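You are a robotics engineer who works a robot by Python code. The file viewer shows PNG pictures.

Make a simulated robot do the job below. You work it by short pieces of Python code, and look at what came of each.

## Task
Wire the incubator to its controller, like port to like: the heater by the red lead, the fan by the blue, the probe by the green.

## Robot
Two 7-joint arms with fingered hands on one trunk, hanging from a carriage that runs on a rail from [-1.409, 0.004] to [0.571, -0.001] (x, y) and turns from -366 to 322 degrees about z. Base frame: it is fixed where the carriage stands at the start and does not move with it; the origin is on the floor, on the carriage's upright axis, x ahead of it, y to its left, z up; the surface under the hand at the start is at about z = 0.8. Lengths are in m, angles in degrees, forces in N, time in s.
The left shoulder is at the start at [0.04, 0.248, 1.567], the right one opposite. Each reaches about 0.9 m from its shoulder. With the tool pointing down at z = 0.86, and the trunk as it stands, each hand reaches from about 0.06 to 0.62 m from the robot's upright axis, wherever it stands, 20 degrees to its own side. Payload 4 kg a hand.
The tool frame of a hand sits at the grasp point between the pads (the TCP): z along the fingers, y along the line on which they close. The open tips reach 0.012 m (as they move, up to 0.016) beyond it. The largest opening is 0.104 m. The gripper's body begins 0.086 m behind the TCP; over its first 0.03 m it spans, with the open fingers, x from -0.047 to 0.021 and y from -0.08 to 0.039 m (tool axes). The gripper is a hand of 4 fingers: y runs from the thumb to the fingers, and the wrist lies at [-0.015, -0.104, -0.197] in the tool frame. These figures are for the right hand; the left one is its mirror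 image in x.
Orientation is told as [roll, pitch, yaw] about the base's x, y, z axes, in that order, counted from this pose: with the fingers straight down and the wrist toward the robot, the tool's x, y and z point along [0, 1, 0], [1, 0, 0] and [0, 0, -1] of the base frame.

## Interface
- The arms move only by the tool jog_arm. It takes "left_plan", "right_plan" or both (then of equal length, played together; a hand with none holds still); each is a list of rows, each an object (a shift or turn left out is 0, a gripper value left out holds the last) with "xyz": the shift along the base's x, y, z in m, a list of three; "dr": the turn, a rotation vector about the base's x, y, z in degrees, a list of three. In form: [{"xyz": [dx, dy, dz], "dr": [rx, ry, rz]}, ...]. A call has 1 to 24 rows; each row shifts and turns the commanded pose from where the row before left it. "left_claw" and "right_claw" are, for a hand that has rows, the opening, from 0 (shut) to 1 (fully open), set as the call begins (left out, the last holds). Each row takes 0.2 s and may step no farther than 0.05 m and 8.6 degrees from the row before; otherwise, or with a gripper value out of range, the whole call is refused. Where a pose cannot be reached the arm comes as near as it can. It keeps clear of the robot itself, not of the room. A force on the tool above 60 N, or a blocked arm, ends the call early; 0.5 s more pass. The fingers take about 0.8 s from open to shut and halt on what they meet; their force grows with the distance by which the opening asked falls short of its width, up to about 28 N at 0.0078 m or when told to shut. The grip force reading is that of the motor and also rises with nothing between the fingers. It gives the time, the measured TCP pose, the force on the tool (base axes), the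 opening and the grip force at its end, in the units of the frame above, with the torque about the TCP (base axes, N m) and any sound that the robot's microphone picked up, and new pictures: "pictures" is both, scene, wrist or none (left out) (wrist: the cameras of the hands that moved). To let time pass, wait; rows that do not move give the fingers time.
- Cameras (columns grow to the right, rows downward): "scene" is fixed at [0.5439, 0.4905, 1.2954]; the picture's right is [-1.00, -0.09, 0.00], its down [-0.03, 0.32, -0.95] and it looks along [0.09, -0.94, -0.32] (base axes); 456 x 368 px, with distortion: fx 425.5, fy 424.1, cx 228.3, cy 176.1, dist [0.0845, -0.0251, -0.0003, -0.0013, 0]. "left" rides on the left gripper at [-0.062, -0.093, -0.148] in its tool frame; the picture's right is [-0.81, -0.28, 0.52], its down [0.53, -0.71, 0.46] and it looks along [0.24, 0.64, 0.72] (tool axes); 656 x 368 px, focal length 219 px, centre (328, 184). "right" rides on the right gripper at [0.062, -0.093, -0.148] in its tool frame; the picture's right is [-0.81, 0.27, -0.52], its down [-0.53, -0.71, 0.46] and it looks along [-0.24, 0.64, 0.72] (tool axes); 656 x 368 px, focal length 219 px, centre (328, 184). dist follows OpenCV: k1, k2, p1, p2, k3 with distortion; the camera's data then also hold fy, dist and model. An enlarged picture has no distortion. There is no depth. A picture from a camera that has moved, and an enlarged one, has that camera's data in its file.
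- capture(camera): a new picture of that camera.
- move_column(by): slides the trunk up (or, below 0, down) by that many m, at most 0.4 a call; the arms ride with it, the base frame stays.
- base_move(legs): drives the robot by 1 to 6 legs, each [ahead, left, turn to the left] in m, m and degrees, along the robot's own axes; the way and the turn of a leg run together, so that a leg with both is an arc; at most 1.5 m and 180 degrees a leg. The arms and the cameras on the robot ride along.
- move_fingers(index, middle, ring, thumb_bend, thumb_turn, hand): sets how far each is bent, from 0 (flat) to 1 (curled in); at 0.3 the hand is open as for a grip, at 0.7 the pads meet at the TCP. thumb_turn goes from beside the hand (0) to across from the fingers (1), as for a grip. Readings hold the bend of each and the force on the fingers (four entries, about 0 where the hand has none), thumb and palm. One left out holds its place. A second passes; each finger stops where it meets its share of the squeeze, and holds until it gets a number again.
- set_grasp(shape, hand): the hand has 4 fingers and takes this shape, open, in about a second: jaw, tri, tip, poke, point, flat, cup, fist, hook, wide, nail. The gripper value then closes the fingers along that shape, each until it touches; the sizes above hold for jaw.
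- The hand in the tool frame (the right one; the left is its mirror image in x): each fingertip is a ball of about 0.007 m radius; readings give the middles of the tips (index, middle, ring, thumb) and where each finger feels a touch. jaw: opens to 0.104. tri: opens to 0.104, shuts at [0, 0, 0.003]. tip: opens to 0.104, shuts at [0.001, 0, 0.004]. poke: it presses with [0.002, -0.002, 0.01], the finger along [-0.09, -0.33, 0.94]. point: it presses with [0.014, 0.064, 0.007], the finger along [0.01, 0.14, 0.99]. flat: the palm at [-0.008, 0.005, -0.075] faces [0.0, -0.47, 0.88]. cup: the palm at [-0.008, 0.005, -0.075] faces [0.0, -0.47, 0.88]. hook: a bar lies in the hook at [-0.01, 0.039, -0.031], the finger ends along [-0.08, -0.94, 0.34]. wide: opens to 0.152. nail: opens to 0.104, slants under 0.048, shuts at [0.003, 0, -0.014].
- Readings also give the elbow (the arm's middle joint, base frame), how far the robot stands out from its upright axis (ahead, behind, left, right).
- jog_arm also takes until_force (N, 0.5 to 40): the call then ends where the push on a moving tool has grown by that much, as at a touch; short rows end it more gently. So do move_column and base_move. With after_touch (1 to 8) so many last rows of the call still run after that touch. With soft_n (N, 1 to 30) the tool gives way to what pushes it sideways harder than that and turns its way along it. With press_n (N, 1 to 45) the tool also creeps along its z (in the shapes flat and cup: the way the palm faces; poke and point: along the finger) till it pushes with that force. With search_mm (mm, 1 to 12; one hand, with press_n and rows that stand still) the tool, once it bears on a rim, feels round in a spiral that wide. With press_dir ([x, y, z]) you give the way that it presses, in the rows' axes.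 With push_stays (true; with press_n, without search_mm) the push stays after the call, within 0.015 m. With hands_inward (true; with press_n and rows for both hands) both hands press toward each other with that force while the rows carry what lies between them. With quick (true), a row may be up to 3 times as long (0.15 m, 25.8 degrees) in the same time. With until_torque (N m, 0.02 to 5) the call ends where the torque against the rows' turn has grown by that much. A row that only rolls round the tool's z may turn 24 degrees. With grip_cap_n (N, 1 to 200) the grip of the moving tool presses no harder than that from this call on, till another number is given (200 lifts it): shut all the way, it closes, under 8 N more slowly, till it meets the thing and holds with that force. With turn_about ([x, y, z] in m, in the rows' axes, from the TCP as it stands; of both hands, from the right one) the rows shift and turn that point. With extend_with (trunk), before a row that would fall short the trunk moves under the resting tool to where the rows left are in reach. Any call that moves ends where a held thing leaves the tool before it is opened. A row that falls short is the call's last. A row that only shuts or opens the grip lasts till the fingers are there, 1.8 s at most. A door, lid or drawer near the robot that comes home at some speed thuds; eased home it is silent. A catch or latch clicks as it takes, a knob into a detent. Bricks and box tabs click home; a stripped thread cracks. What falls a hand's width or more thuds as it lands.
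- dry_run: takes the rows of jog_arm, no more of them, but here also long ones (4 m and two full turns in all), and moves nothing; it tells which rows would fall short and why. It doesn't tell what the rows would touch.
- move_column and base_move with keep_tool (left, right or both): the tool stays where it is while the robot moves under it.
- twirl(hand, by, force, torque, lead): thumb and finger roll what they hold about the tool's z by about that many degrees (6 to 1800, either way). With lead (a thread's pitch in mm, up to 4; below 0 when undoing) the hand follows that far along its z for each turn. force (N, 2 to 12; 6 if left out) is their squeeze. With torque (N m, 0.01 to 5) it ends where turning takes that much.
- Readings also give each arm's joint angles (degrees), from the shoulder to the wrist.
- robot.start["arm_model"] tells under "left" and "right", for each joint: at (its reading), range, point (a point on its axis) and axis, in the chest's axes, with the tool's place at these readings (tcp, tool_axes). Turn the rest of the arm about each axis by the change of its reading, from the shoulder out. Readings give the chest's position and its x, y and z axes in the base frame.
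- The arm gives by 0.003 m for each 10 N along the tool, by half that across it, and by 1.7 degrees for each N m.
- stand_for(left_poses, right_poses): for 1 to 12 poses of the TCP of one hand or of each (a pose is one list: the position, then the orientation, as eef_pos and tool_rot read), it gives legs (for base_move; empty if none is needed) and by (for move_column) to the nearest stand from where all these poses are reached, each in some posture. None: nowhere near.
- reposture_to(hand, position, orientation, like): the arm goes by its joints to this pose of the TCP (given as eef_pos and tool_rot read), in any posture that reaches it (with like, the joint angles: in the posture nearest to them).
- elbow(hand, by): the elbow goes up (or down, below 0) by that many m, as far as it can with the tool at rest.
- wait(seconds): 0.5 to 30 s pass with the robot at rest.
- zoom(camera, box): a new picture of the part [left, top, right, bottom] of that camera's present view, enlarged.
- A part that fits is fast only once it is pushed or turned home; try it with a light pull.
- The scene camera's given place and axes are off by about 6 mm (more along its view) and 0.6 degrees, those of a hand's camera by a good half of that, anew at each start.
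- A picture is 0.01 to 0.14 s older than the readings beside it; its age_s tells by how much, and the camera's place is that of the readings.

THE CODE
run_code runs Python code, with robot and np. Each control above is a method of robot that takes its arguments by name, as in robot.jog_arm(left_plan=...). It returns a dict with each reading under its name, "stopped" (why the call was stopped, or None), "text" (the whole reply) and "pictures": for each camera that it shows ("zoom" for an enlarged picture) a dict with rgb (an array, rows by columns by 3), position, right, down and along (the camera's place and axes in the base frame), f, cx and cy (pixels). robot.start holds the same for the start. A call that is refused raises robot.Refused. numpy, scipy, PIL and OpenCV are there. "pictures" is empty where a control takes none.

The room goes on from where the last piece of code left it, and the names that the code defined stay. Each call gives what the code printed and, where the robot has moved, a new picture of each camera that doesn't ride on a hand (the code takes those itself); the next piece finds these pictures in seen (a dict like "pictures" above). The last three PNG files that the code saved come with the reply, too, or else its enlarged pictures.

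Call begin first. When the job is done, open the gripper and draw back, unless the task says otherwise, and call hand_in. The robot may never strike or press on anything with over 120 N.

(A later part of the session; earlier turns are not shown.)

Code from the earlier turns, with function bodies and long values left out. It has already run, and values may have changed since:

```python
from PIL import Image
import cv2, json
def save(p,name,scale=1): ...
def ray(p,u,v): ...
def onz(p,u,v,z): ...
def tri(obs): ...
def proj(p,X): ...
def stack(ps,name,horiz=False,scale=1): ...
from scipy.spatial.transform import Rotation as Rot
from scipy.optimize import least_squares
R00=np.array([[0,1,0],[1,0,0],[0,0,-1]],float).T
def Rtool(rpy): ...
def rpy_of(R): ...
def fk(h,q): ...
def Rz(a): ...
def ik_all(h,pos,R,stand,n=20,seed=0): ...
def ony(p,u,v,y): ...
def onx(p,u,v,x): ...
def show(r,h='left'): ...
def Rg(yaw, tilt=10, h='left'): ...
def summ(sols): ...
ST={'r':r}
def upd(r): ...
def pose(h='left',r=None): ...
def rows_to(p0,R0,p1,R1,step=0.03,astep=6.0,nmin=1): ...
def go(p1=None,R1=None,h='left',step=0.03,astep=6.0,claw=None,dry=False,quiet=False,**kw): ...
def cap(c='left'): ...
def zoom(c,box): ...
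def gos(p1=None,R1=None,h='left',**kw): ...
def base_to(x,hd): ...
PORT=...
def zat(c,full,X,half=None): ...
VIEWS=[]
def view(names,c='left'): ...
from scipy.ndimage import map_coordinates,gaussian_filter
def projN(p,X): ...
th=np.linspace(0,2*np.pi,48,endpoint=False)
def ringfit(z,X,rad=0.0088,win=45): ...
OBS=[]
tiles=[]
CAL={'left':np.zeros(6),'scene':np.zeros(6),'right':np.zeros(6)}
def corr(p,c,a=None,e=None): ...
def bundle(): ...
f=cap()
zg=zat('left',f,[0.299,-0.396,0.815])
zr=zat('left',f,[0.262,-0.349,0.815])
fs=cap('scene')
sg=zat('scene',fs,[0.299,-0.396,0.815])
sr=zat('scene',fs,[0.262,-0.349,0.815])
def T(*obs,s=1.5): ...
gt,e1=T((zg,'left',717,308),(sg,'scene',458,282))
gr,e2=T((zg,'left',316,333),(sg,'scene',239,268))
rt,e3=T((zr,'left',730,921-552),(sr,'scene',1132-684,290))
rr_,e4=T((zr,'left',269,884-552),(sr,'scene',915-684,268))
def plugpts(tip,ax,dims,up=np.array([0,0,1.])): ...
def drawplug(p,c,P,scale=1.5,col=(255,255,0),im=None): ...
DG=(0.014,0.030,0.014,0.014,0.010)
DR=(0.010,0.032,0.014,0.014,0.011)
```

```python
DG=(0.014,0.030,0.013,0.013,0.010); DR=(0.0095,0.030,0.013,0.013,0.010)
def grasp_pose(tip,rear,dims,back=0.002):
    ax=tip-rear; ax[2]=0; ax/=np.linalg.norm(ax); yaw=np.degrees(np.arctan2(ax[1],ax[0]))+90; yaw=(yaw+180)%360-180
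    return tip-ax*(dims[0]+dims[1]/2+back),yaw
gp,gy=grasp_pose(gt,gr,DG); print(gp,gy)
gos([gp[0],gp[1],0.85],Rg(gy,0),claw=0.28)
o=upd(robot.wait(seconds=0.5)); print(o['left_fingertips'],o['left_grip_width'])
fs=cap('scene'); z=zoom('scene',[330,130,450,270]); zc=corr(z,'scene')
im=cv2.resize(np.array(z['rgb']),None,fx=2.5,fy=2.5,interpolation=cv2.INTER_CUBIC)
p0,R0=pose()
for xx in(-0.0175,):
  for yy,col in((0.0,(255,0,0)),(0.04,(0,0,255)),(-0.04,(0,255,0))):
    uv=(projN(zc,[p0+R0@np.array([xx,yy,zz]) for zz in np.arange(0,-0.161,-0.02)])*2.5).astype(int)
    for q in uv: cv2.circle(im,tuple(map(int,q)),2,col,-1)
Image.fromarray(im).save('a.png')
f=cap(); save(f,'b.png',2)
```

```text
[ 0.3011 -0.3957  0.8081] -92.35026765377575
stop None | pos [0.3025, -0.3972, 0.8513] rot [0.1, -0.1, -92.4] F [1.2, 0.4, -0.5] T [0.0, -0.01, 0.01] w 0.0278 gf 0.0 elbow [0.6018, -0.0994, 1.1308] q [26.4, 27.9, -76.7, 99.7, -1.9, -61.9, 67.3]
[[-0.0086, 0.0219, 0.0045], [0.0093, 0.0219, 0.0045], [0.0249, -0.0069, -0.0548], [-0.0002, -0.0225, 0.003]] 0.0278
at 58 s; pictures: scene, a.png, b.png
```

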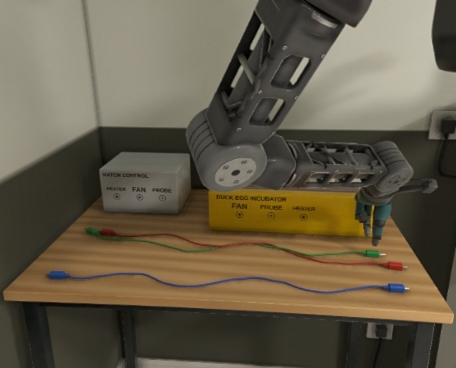

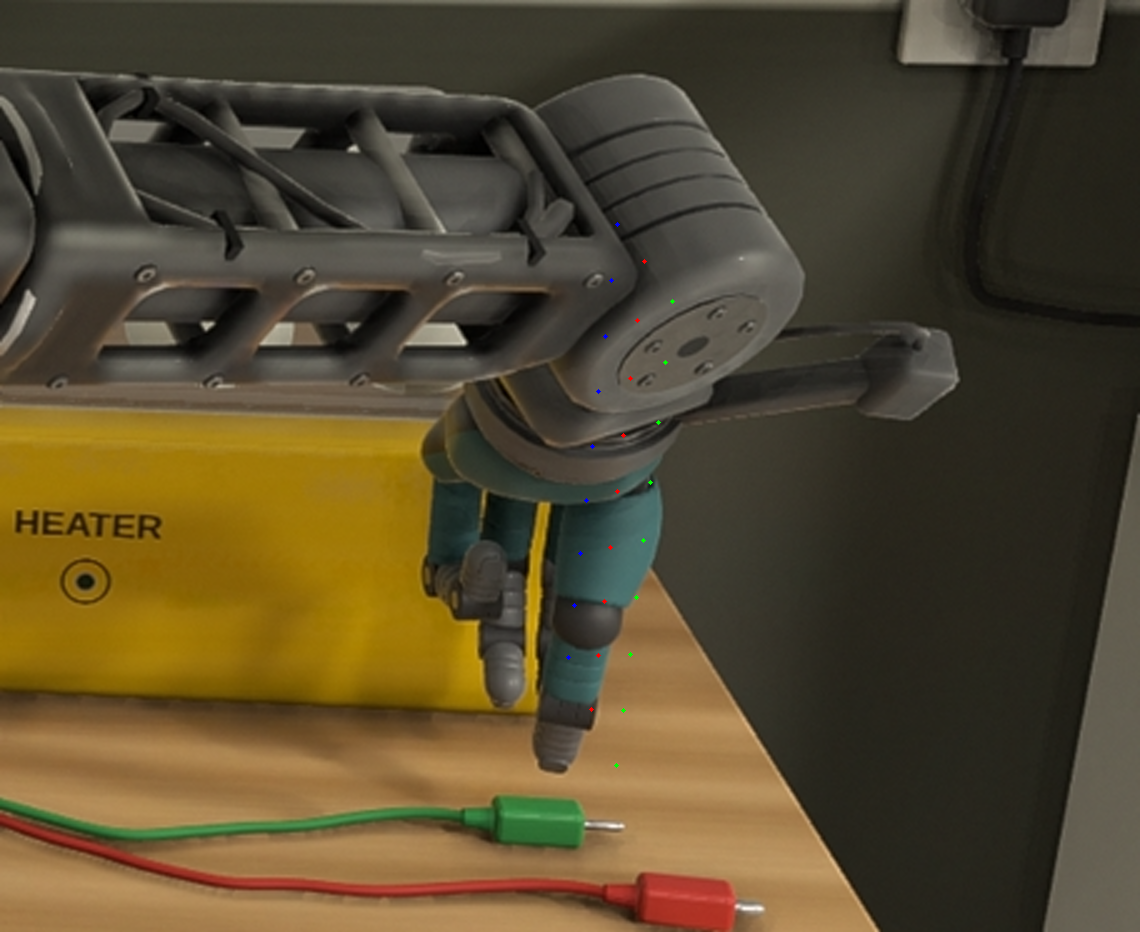

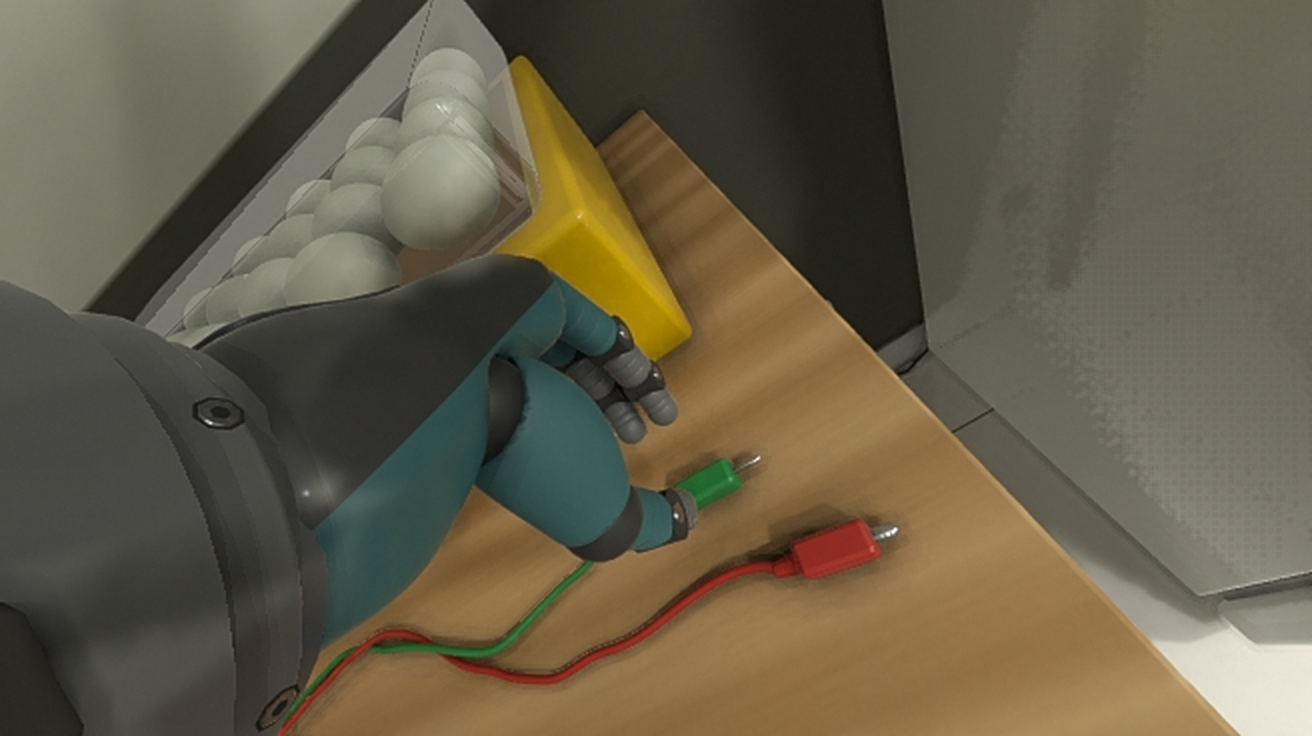

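```python
def Rg2(yaw,tilt=6,roll=0): return Rz(yaw)@Rot.from_euler('y',roll,degrees=True).as_matrix()@Rot.from_euler('x',-tilt,degrees=True).as_matrix()@R00
def tips(r=None,h='left'):
    r=r or ST['r']; p,R=pose(h,r); return p+np.array(r[h+'_fingertips'])@R.T
Rk=Rg2(gy,6,-1.5); print((np.array(ST['r']['left_fingertips'])@Rk.T))
gos([gp[0],gp[1],0.824],Rk)
p0,_=pose(); d=gp-p0; 
o=upd(robot.jog_arm(left_plan=[{'xyz':[d[0]/2,d[1]/2,-0.002]}]*2+[{'xyz':[0,0,-0.0012]}]*9,until_force=2.5)); show(o); print(tips()); print(o['left_finger forces'])
f=cap(); zl=zat('left',f,gp,half=70); fs=cap('scene'); zs=zat('scene',fs,gp); stack([zl,zs],'a.png',scale=1.5)
```

```text
[[-0.0099 -0.0216 -0.003 ]
 [ 0.0079 -0.0224 -0.0049]
 [ 0.0308  0.007   0.0517]
 [ 0.0004  0.0224 -0.0036]]
stop None | pos [0.3029, -0.3967, 0.8239] rot [-5.6, -1.2, -92.3] F [-0.2, -0.8, 0.4] T [-0.01, 0.0, -0.01] w 0.0278 gf 0.0 elbow [0.602, -0.085, 1.1297] q [23.7, 28.8, -75.7, 95.6, -3.6, -51.8, 70.7]
stop stopped in row 10 (left hand): the force on the tool changed by as much as was asked; the commanded pose now lies on the row's line, as far along as the tool got | pos [0.299, -0.396, 0.8135] rot [-5.6, -1.3, -92.3] F [1.0, 1.1, 1.8] T [0.0, -0.03, 0.0] w 0.0281 gf 0.0 elbow [0.5996, -0.0857, 1.1247] q [23.0, 27.6, -75.7, 93.4, -4.7, -50.6, 71.1]
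[[ 0.2891 -0.4176  0.8104]
 [ 0.3069 -0.4178  0.8098]
 [ 0.3294 -0.3891  0.8654]
 [ 0.2994 -0.3736  0.81  ]]
[0.1, 0.9, 0.0, 0.0, 0.0, 0.0]
at 61 s; pictures: scene, a.png
```

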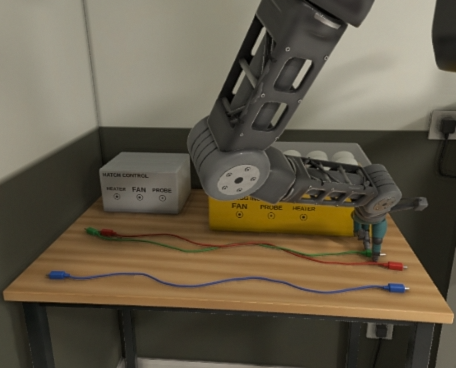

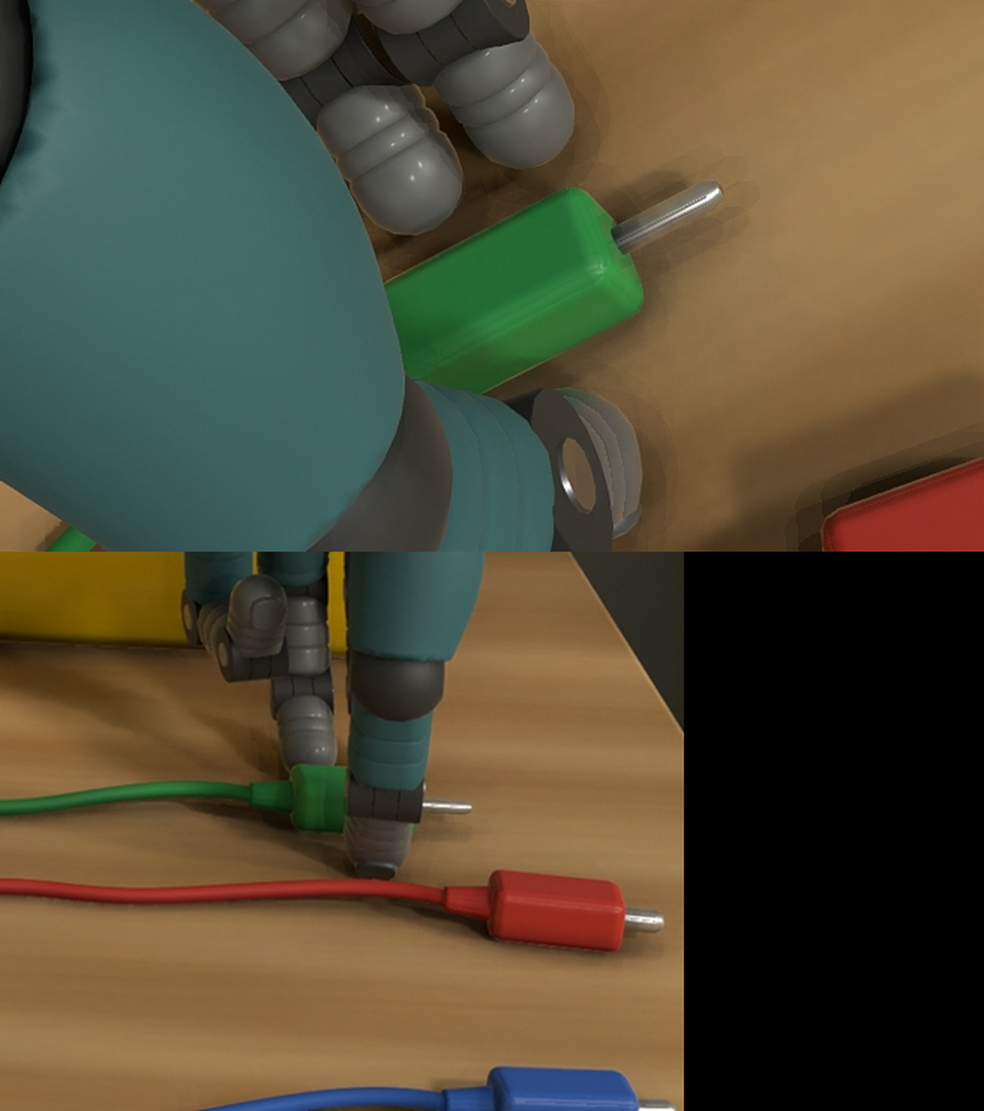

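```python
o=upd(robot.jog_arm(left_plan=[{'xyz':[0.001,0,0.0003]},{'xyz':[0.0013,0,0]},{}]))
o=upd(robot.jog_arm(left_plan=[{}]*6,left_claw=0,grip_cap_n=6)); show(o); print(tips(),o['left_finger forces'])
o=upd(robot.jog_arm(left_plan=[{}]*4,left_claw=0,grip_cap_n=20)); show(o); print(tips(),o['left_finger forces'])
f=cap(); zl=zat('left',f,gp,half=70)
o=upd(robot.jog_arm(left_plan=[{'xyz':[0.002,0,0.006]}]*7)); show(o); print(o['left_fingertips'],o['left_finger forces'])
f=cap(); zl2=zat('left',f,pose()[0],half=70); fs=cap('scene'); zs=zat('scene',fs,pose()[0]); stack([zl,zl2],'a.png',scale=1.5); save(zs,'b.png',2)
```

```text
stop None | pos [0.3021, -0.3971, 0.8128] rot [-5.7, -1.3, -92.3] F [0.2, 0.1, 0.5] T [0.0, 0.02, 0.05] w 0.009 gf 6.2 elbow [0.6007, -0.0844, 1.1264] q [23.0, 28.1, -75.6, 93.6, -4.5, -50.4, 70.9]
[[ 0.2922 -0.4061  0.8095]
 [ 0.3095 -0.4094  0.8076]
 [ 0.3335 -0.3919  0.8736]
 [ 0.3026 -0.3811  0.8096]] [3.8, 2.4, 0.0, 0.1, 6.2, 0.1]
stop None | pos [0.3022, -0.3972, 0.8128] rot [-5.7, -1.3, -92.3] F [0.2, -0.8, 0.2] T [0.0, 0.03, -0.03] w 0.0072 gf 19.6 elbow [0.6007, -0.0844, 1.1264] q [23.0, 28.1, -75.6, 93.6, -4.5, -50.4, 70.9]
[[ 0.2911 -0.4041  0.8106]
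 [ 0.3107 -0.4078  0.8087]
 [ 0.3337 -0.3928  0.8751]
 [ 0.3024 -0.3829  0.8096]] [10.6, 9.1, 0.0, 0.1, 19.8, 0.0]
stop None | pos [0.3144, -0.3973, 0.8537] rot [-5.7, -1.3, -92.3] F [0.6, 0.0, 0.2] T [-0.04, 0.03, -0.02] w 0.0069 gf 20.3 elbow [0.6261, -0.0824, 1.1374] q [24.2, 32.5, -73.9, 102.2, -0.5, -54.8, 68.2]
[[-0.008, 0.008, 0.0037], [0.0093, 0.0102, 0.0034], [0.0249, -0.0042, -0.0652], [-0.0001, -0.0144, 0.0029]] [11.5, 7.9, 0.1, 0.1, 19.3, 0.1]
at 67 s; pictures: scene, a.png, b.png
```

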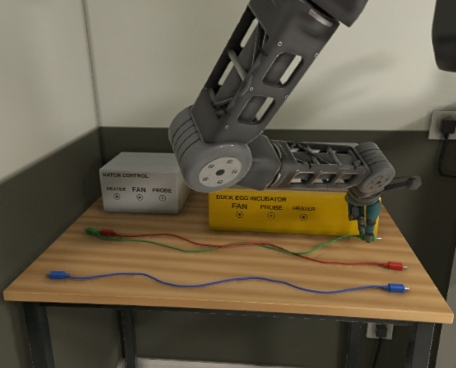

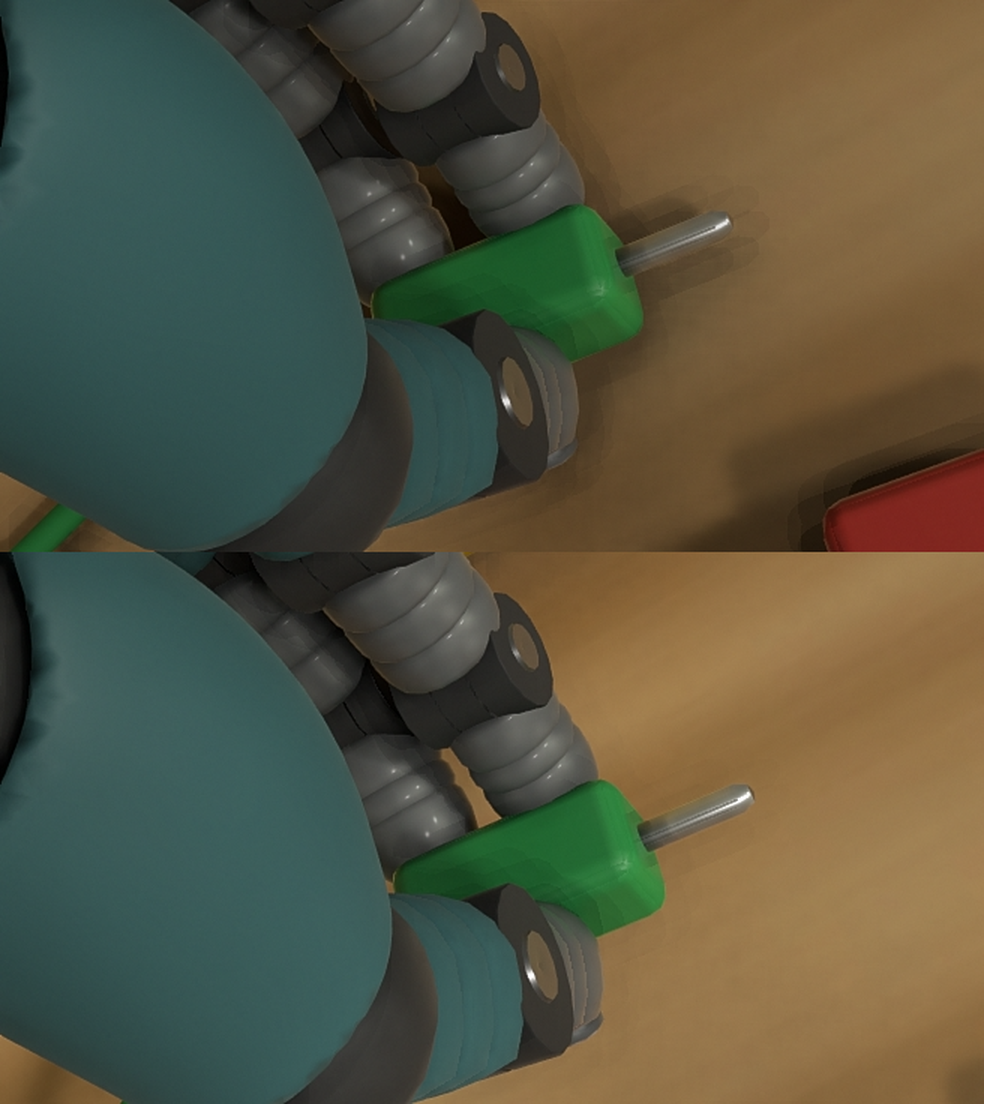

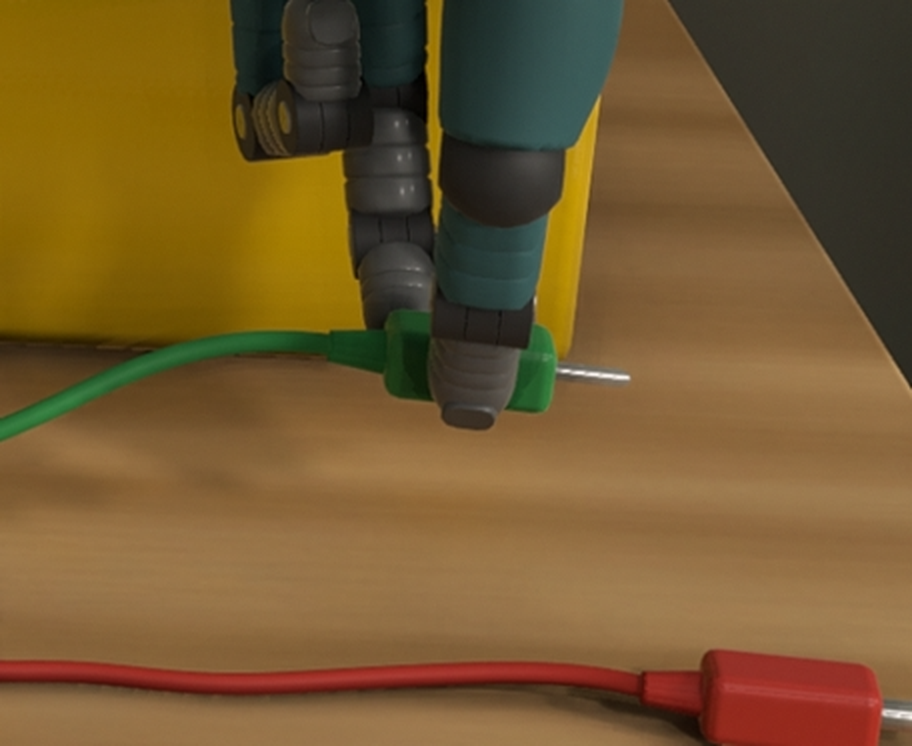

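```python
def fitplug(obs,tip0,ax0,verbose=True):
    # obs: (pic,cam,u,v,dist behind tip)
    ax0=np.array(ax0,float)/np.linalg.norm(ax0)
    def un(x): 
        a=np.array([np.cos(x[3])*np.cos(x[4]),np.sin(x[3])*np.cos(x[4]),np.sin(x[4])]); return x[:3],a
    def res(x):
        t,a=un(x); return np.concatenate([projN(corr(p,c),[t-a*s])[0]-[u,v] for p,c,u,v,s in obs])
    s=least_squares(res,np.r_[tip0,np.arctan2(ax0[1],ax0[0]),np.arcsin(ax0[2])],x_scale=[1e-3]*3+[1e-2]*2); t,a=un(s.x)
    if verbose: print('tip',t,'ax',a,'az/el',np.degrees(s.x[3:]),'res',s.fun.round(1))
    return t,a
t,a=fitplug([(zl2,'left',751/1.5,242/1.5,0),(zl2,'left',643/1.5,288/1.5,0.014),(zs,'scene',629/2,379/2,0),(zs,'scene',330/2,346/2,0.0536)],pose()[0]+[-0.03,0,0],[-1,0,0])
p0,R0=pose(); HT=R0.T@(t-p0); HA=R0.T@a; print('in tool',HT,HA)
stack([drawplug(zl2,'left',plugpts(t,a,DG)),drawplug(zs,'scene',plugpts(t,a,DG),2)],'a.png')
```

```text
tip [ 0.2831 -0.3897  0.8487] ax [-0.9915  0.1253 -0.0348] az/el [172.7999  -1.9963] res [-0.5  0.3 -2.5 -0.5  2.7  2.2  2.4  1. ]
in tool [-0.0309 -0.0065  0.0079] [-0.9876 -0.0861  0.1316]
at 67 s; pictures: a.png
```

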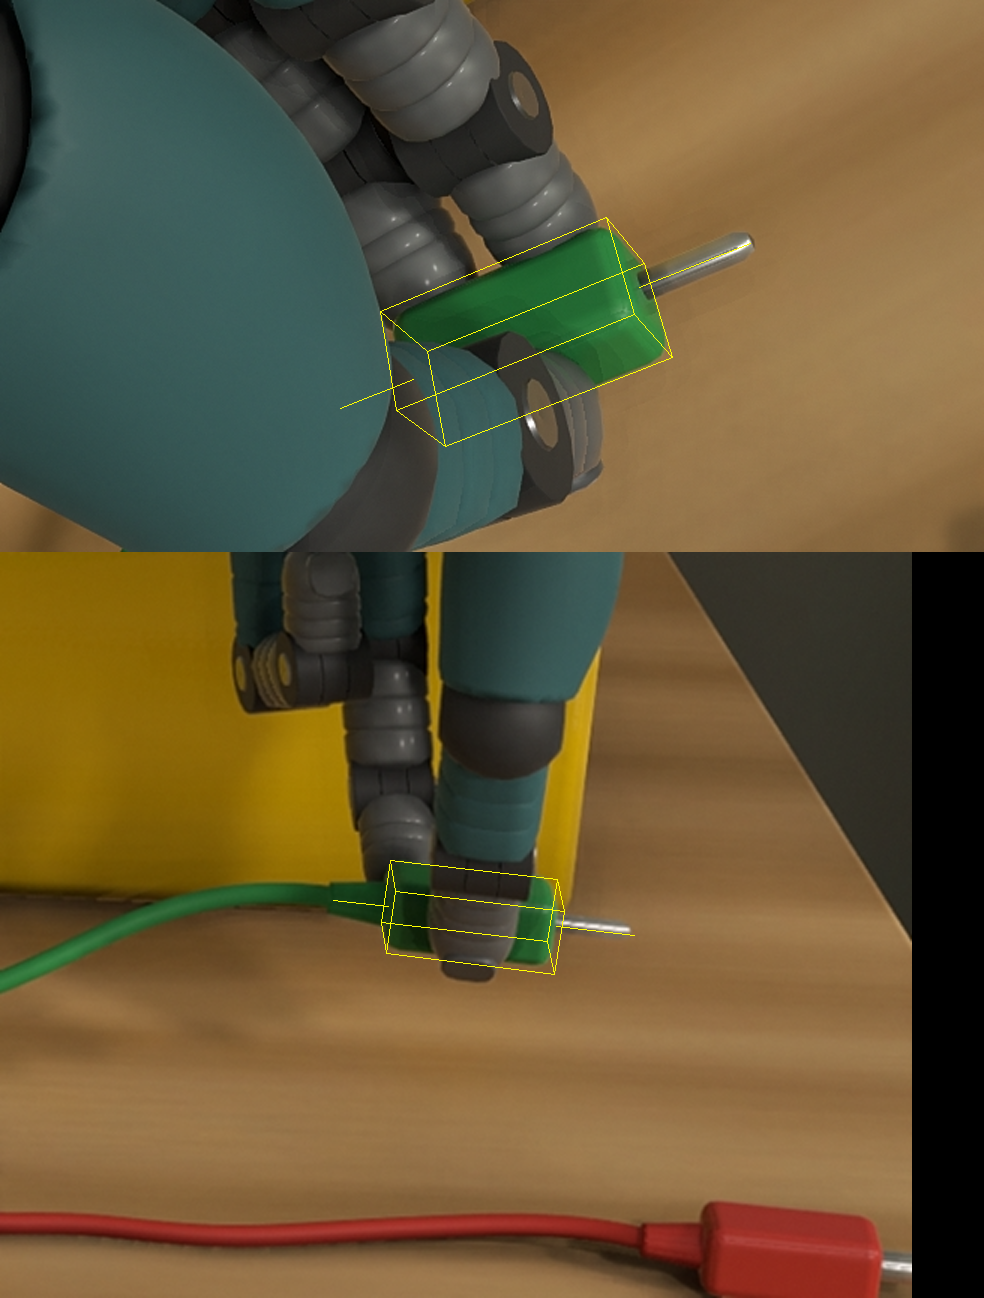

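```python
def axis_of(n):
    a,b=(PORT['iH'],PORT['iF']) if n[0]=='i' else (PORT['cP'],PORT['cH'])
    d=b-a; v=np.array([d[1],-d[0],0]); return v/np.linalg.norm(v)
def align_R(ax,HA,tilt=6,roll=-1.5):
    R=Rg2(np.degrees(np.arctan2(ax[1],ax[0]))+90,tilt,roll); a=R@HA; c=np.cross(a,ax)
    return Rot.from_rotvec(c/np.linalg.norm(c)*np.arcsin(np.linalg.norm(c))).as_matrix()@R
def ins_pose(n,gap):
    ax=axis_of(n); R=align_R(ax,HA); return PORT[n]-ax*gap-R@HT,R
pi,Ri=ins_pose('iP',0.02); print(pi,rpy_of(Ri))
gos([0.42,-0.36,0.875],Rg2(-45,7),step=0.015,astep=4)
gos([pi[0]-0.005,-0.39,0.865],Ri,step=0.015,astep=4)
gos(pi,Ri,step=0.01)
f=cap(); zl=zat('left',f,PORT['iP']*0.5+0.5*pose()[0],half=70); fs=cap('scene'); zs=zat('scene',fs,PORT['iP']); stack([zl,zs],'a.png',scale=1.5); save(f,'b.png',1.5)
```

```text
[ 0.5324 -0.4387  0.8557] [-7.7151 -1.426   3.7893]
stop None | pos [0.4211, -0.3606, 0.8766] rot [-7.1, -0.5, -45.2] F [0.3, 0.0, -0.4] T [-0.03, 0.03, -0.04] w 0.0069 gf 20.4 elbow [0.6271, -0.0191, 1.1277] q [10.4, 35.3, -60.4, 111.3, -12.1, -82.7, 100.4]
stop None | pos [0.5275, -0.3884, 0.8662] rot [-7.5, -1.3, 3.7] F [0.3, -0.3, 0.0] T [0.01, 0.01, -0.01] w 0.0053 gf 20.5 elbow [0.5803, -0.044, 1.1073] q [11.3, 24.2, -43.7, 95.1, -10.8, -102.1, 123.0]
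stop None | pos [0.532, -0.4387, 0.854] rot [-7.9, -1.3, 4.1] F [0.5, -0.2, 0.0] T [0.01, -0.01, 0.01] w 0.0052 gf 20.1 elbow [0.5605, -0.0882, 1.1085] q [18.5, 19.3, -44.5, 82.8, -10.0, -97.7, 122.3]
at 74 s; pictures: scene, a.png, b.png
```

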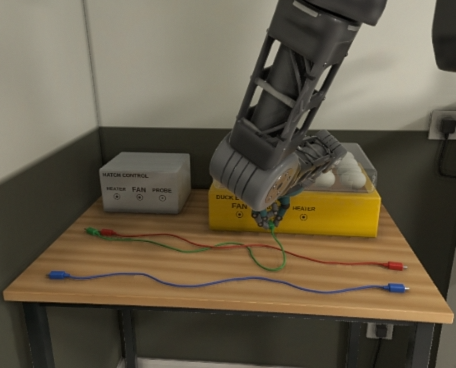

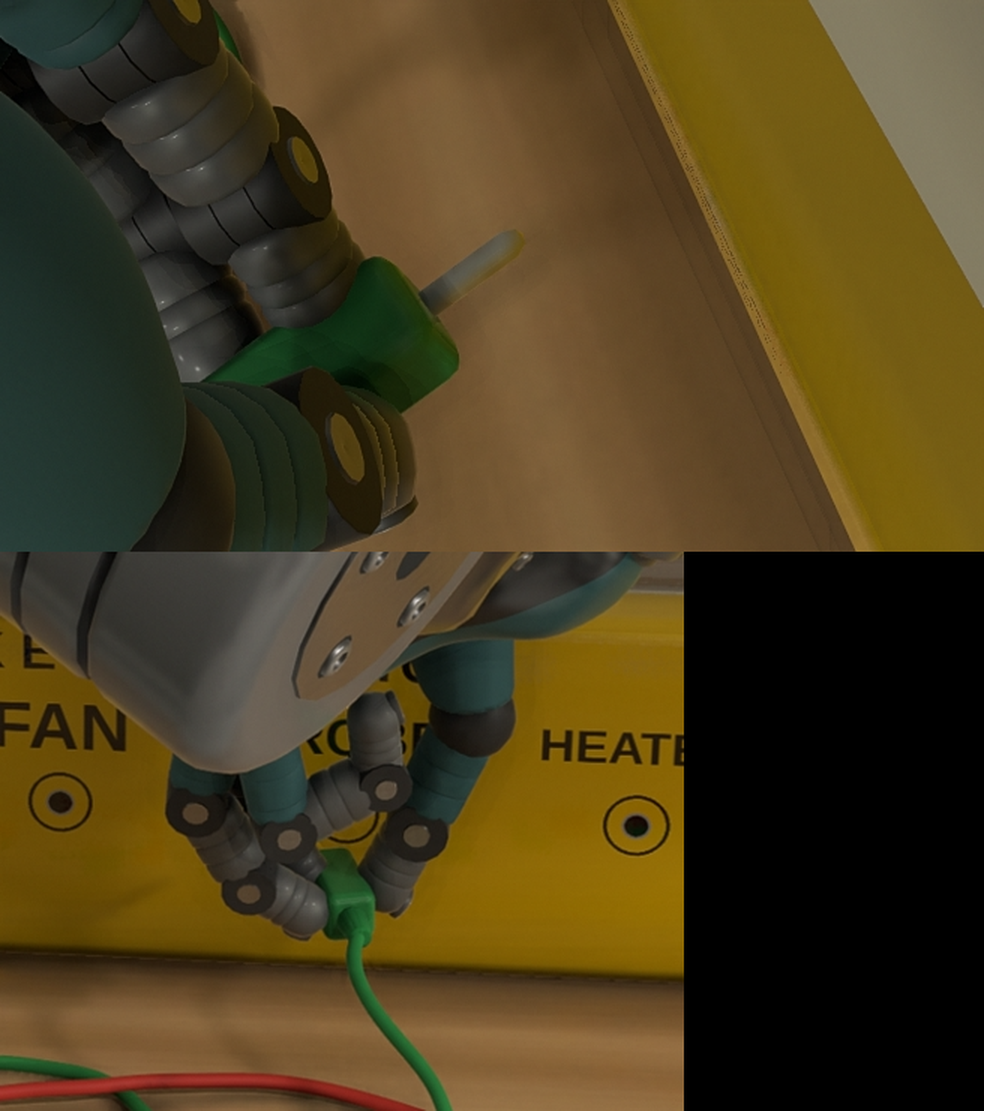

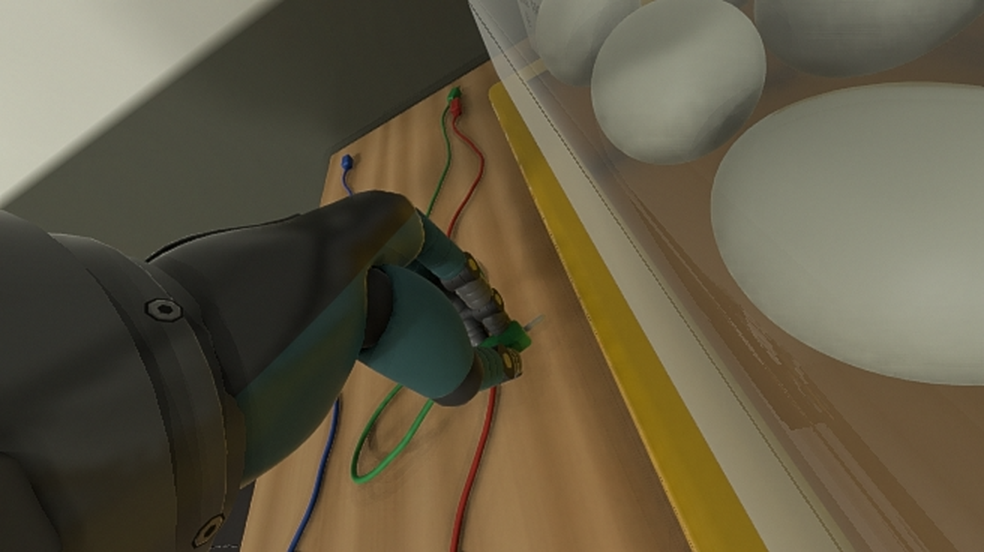

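```python
print(ST['r']['left_fingertips'],ST['r']['left_finger forces'],ST['r'].get('left_touch'))
t,a=fitplug([(zl,'left',521/1.5,237/1.5,0),(zl,'left',425/1.5,302/1.5,0.014),(zs,'scene',355/1.5,379/1.5,0.0536)],pose()[0]+[0,-0.03,0],[0,-1,0])
p0,R0=pose(); print('in tool',R0.T@(t-p0),R0.T@a)
gos([0.50,-0.39,0.86],Rg2(-50,7),step=0.01,astep=4)
print(ST['r']['left_fingertips'],ST['r']['left_finger forces'],ST['r'].get('left_touch'))
f=cap(); zl=zat('left',f,pose()[0]+[-0.01,-0.01,-0.005]); fs=cap('scene'); zs=zat('scene',fs,pose()[0]); save(zl,'a.png',1.5); save(zs,'b.png',2)
```

```text
[[-0.0066, 0.0076, 0.0034], [0.0083, 0.0082, 0.0046], [0.0249, -0.0042, -0.0652], [-0.0039, -0.0141, 0.0037]] [12.0, 6.4, 0.0, 0.0, 18.5, 0.1] [[-0.0081, 0.0059, 0.0036], [0.008, 0.0035, 0.0033], None, [-0.0025, -0.0085, 0.0027]]
tip [ 0.5402 -0.4707  0.8461] ax [ 0.2739 -0.9584 -0.0806] az/el [-74.0487  -4.6203] res [-0.1 -0.1  0.1  0.2 -0.1 -0.1]
in tool [-0.0311  0.0057  0.0124] [-0.9545  0.2028  0.2184]
stop None | pos [0.5, -0.3899, 0.8598] rot [-7.0, 0.2, -50.1] F [-0.1, -0.7, 0.1] T [-0.01, -0.02, 0.03] w 0.0056 gf 20.2 elbow [0.664, -0.0113, 1.1544] q [11.6, 43.1, -54.6, 106.2, -3.5, -68.1, 93.1]
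[[-0.0086, 0.0057, 0.0045], [0.0105, 0.0093, 0.0028], [0.0249, -0.0042, -0.0652], [0.0002, -0.0134, 0.0029]] [10.0, 8.4, 0.0, 0.1, 18.3, 0.0] [[-0.0076, 0.0048, 0.0037], [0.01, 0.0056, 0.003], None, [-0.0001, -0.0083, 0.003]]
at 77 s; pictures: scene, a.png, b.png
```

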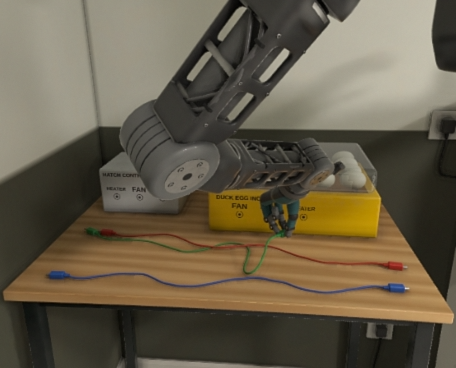

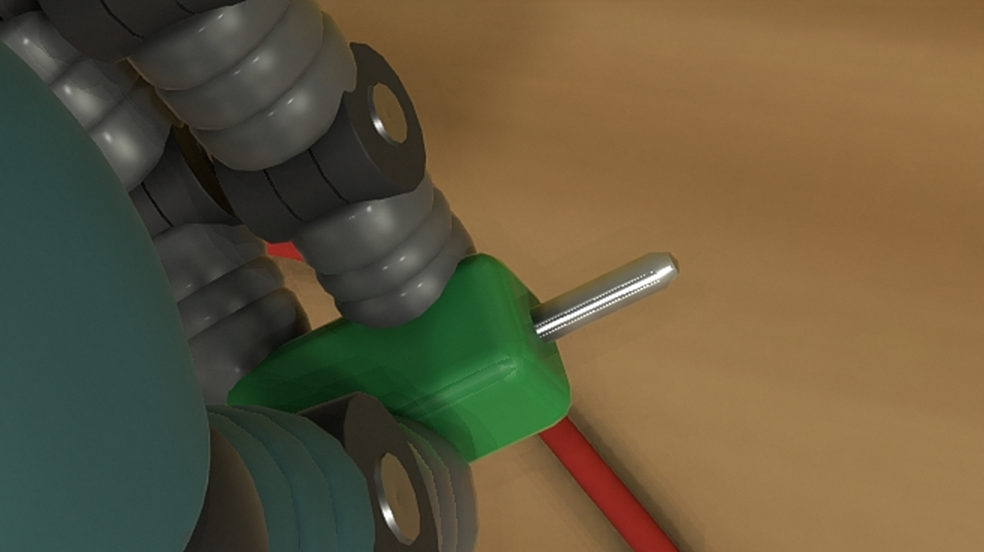

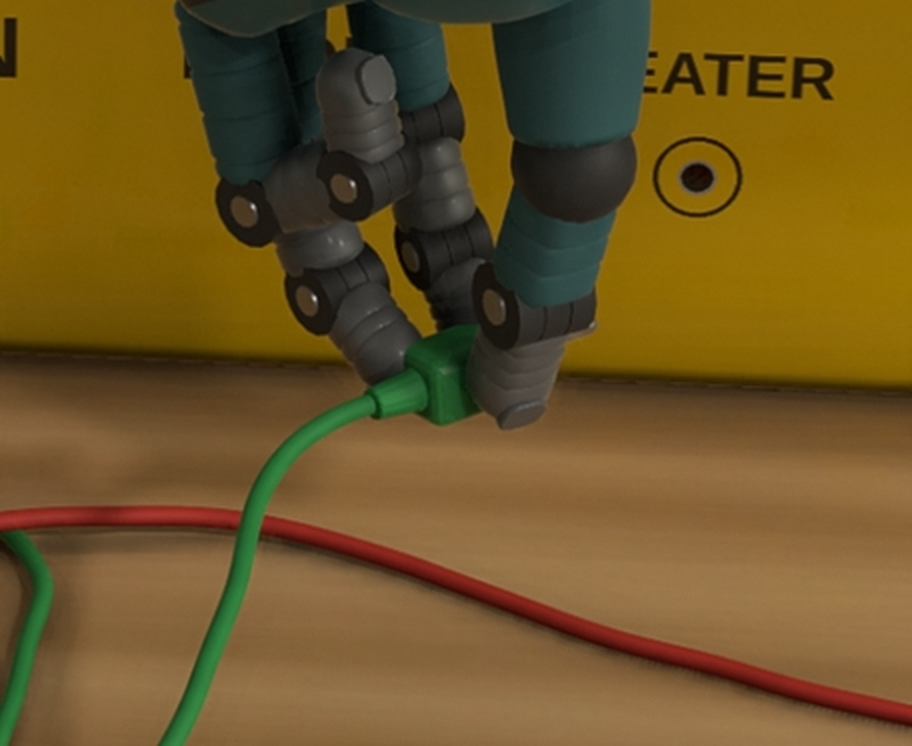

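```python
def fing(r=None):
    r=r or ST['r']; print('  w',r['left_grip_width'],'gf',r['left_grasp_force'],'tips',[r['left_fingertips'][i] for i in(0,1,3)],'ff',[r['left_finger forces'][i] for i in (0,1,4)],'touch',r.get('left_touch'),'bend',r['left_bend'])
gos([0.47,-0.425,0.85],Rg2(-55,6,-1.5),step=0.01,astep=4)
gos([0.47,-0.425,0.819],step=0.005,until_force=3); fing()
o=upd(robot.jog_arm(left_plan=[{}]*6,left_claw=0.075,grip_cap_n=200)); fing()
f=cap(); zl=zat('left',f,pose()[0]+[-0.01,-0.01,-0.005]); fs=cap('scene'); zs=zat('scene',fs,pose()[0]); save(zl,'a.png',1.5); save(zs,'b.png',2)
```

```text
stop None | pos [0.4704, -0.4251, 0.8495] rot [-5.9, -1.9, -55.1] F [-0.2, 0.5, 0.1] T [0.02, 0.0, 0.02] w 0.0055 gf 20.8 elbow [0.6404, -0.0436, 1.1401] q [16.4, 36.7, -58.2, 99.2, -6.0, -66.3, 89.4]
stop None | pos [0.469, -0.4257, 0.8205] rot [-6.0, -2.0, -54.9] F [0.0, 0.2, -1.1] T [0.01, 0.0, 0.03] w 0.0055 gf 20.1 elbow [0.6301, -0.0436, 1.1321] q [15.6, 34.2, -58.7, 93.6, -8.5, -62.5, 90.8]
  w 0.0055 gf 20.1 tips [[-0.0086, 0.0057, 0.0045], [0.0105, 0.0093, 0.0028], [0.0002, -0.0134, 0.0029]] ff [9.7, 9.6, 19.2] touch [[-0.0078, 0.0053, 0.004], [0.0105, 0.0061, 0.0027], None, [-0.0001, -0.0094, 0.0025]] bend [0.7, 0.7, 1.0, 0.66, 1.0]
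  w 0.0096 gf 0.0 tips [[-0.0077, 0.0072, 0.0038], [0.0094, 0.0099, 0.0026], [0.0001, -0.0155, 0.0031]] ff [1.2, 0.8, 2.0] touch [[-0.0077, 0.0053, 0.0041], [0.01, 0.0042, 0.0028], None, [0.0007, -0.0079, 0.0025]] bend [0.7, 0.69, 1.0, 0.65, 1.0]
at 82 s; pictures: scene, a.png, b.png
```

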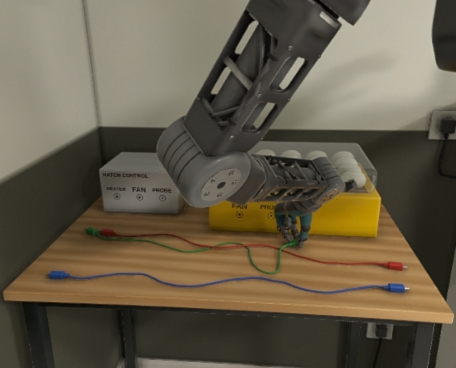

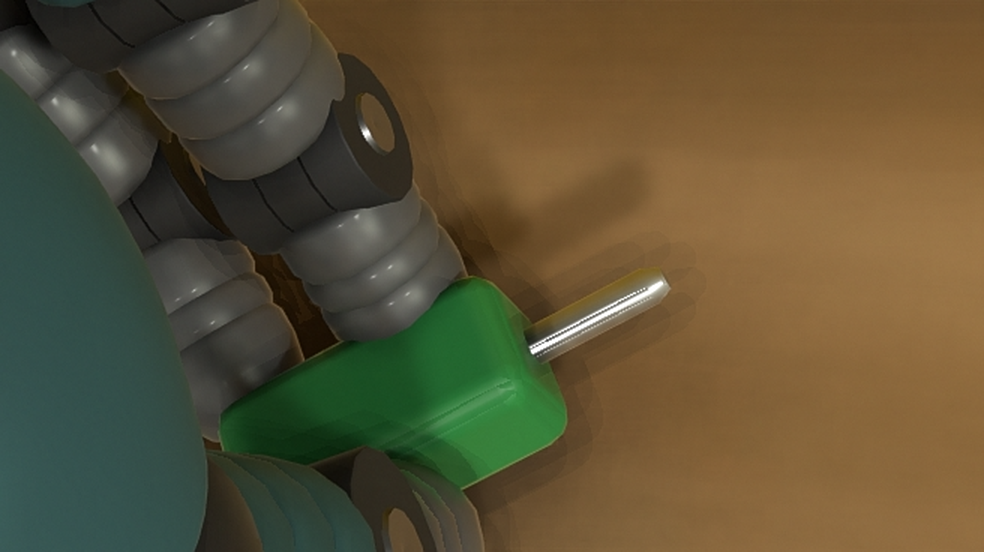

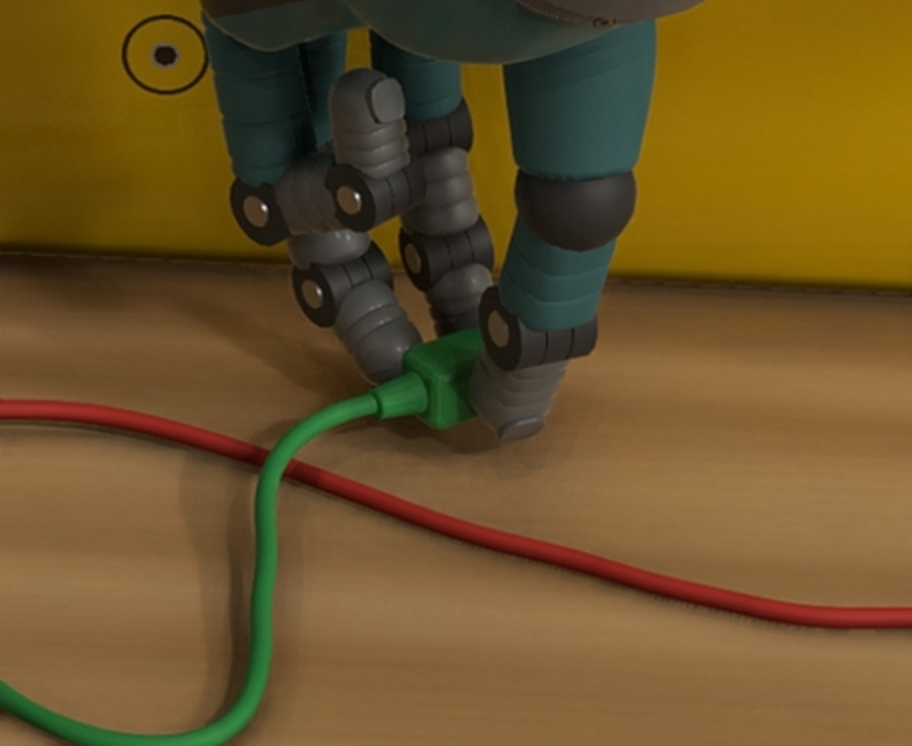

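```python
o=upd(robot.jog_arm(left_plan=[{'xyz':[0,0,-0.001]}]*10,until_force=2.5)); show(o); fing()
o=upd(robot.jog_arm(left_plan=[{}]*5,left_claw=0.28)); show(o); fing()
o=upd(robot.jog_arm(left_plan=[{'xyz':[0,0,0.008]}]*5)); 
gos(pose()[0]+[0.02,0.02,0.0])
X=np.array([0.465,-0.43,0.808])
f=cap(); zl=zat('left',f,X); fs=cap('scene'); zs=zat('scene',fs,X); save(zl,'a.png',1.5); save(zs,'b.png',1.5)
```

```text
stop stopped in row 9 (left hand): the force on the tool changed by as much as was asked; the commanded pose now lies on the row's line, as far along as the tool got | pos [0.4698, -0.4257, 0.8135] rot [-6.0, -2.0, -54.9] F [-0.8, 1.0, 2.6] T [-0.04, -0.01, 0.02] w 0.0081 gf 7.3 elbow [0.6263, -0.0434, 1.13] q [15.5, 33.6, -58.7, 92.2, -9.1, -61.6, 91.1]
  w 0.0081 gf 7.3 tips [[-0.0089, 0.0074, 0.0035], [0.0088, 0.0091, 0.0029], [-0.0002, -0.0133, 0.0029]] ff [3.2, 2.8, 6.6] touch [[-0.0095, 0.0061, 0.0039], [0.0096, 0.0061, 0.003], None, [0.0003, -0.0075, 0.0037]] bend [0.69, 0.69, 1.0, 0.65, 1.0]
stop None | pos [0.4698, -0.426, 0.8133] rot [-6.0, -2.0, -54.9] F [1.1, 0.1, 1.1] T [0.01, 0.0, 0.02] w 0.0279 gf 0.1 elbow [0.6227, -0.0457, 1.1296] q [15.5, 33.6, -58.7, 92.1, -9.1, -61.6, 91.1]
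  w 0.0279 gf 0.1 tips [[-0.0087, 0.0209, 0.0031], [0.0089, 0.0203, 0.0039], [0.0006, -0.0204, 0.0034]] ff [0.1, 0.0, 1.1] touch [None, None, None, [0.0064, -0.0239, 0.0105]] bend [0.59, 0.59, 0.95, 0.6, 1.0]
stop None | pos [0.4882, -0.4061, 0.8522] rot [-6.0, -2.1, -55.0] F [-0.3, 0.5, -0.6] T [0.02, 0.0, -0.02] w 0.0292 gf 0.0 elbow [0.6553, -0.0212, 1.146] q [12.8, 40.5, -55.8, 103.1, -6.2, -65.3, 89.4]
at 89 s; pictures: scene, a.png, b.png
```

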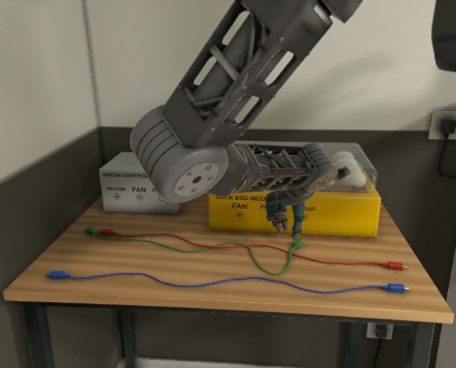

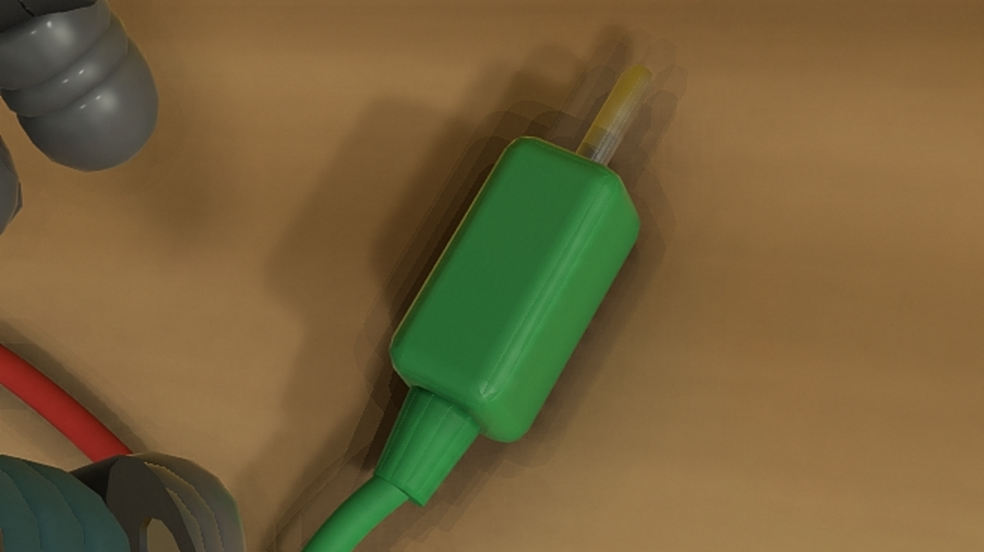

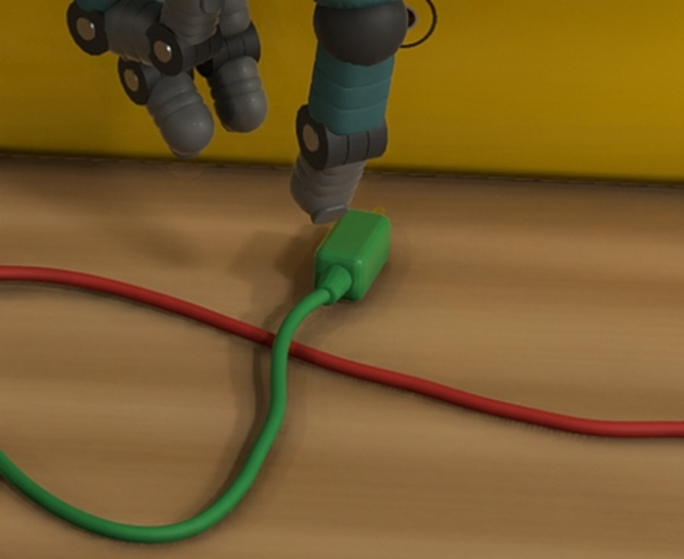

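```python
t,a=fitplug([(zl,'left',641/1.5,68/1.5,0),(zl,'left',398/1.5,489/1.5,0.0536),(zs,'scene',379/1.5,210/1.5,0),(zs,'scene',329/1.5,293/1.5,0.0536)],X,[-0.3,-1,0])
def descend(gp,gy,tilt=6,roll=-1.5,claw=0.26,z0=0.85):
    R=Rg2(gy,tilt,roll)
    gos([gp[0],gp[1],max(z0,0.83)],R,claw=claw,step=0.015,astep=5,quiet=True)
    gos([gp[0],gp[1],0.824],R,step=0.008,quiet=True)
    p0,_=pose(); d=(gp-p0)*0.6
    o=upd(robot.jog_arm(left_plan=[{'xyz':[d[0]/2,d[1]/2,-0.002]}]*2+[{'xyz':[0,0,-0.0012]}]*10,until_force=2.5)); show(o); print('target',gp,'tips',tips()[[0,1,3]].tolist(),o['left_finger forces'])
def look(X=None,half=None,sc=True):
    global f,zl,fs,zs
    if X is None: p0,R0=pose(); X=p0+R0@np.array([-0.012,0,0.006])
    f=cap(); zl=zat('left',f,X,half=half); save(zl,'a.png',1.5)
    if sc: fs=cap('scene'); zs=zat('scene',fs,X); save(zs,'b.png',1.5)
gp,gy=grasp_pose(t,t-a,DG,back=0.001); print(gp,gy)
descend(gp,gy); look()
```

```text
tip [ 0.4529 -0.46    0.8073] ax [-0.3249 -0.9456 -0.0142] az/el [-108.9623   -0.8154] res [-1.5  1.   0.4 -1.2  2.6 -0.3  0.4  0.8]
[ 0.4627 -0.4316  0.8073] -18.962299701781376
stop stopped in row 10 (left hand): the force on the tool changed by as much as was asked; the commanded pose now lies on the row's line, as far along as the tool got | pos [0.463, -0.4323, 0.8123] rot [-5.9, -1.6, -18.7] F [-0.4, -0.5, 1.5] T [0.01, -0.05, -0.04] w 0.0275 gf 0.2 elbow [0.5461, -0.0682, 1.0991] q [15.3, 17.7, -51.6, 82.1, -15.4, -85.8, 111.7]
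target [ 0.4627 -0.4316  0.8073] tips [[0.4796789774459191, -0.4478200101094275, 0.8099249215672337], [0.48473945503935917, -0.43115544806298584, 0.8081100005423437], [0.442086365707291, -0.4254525275805644, 0.8085902800461635]] [0.1, 0.6, 0.0, 0.0, 0.2, 0.1]
at 95 s; pictures: scene, a.png, b.png
```

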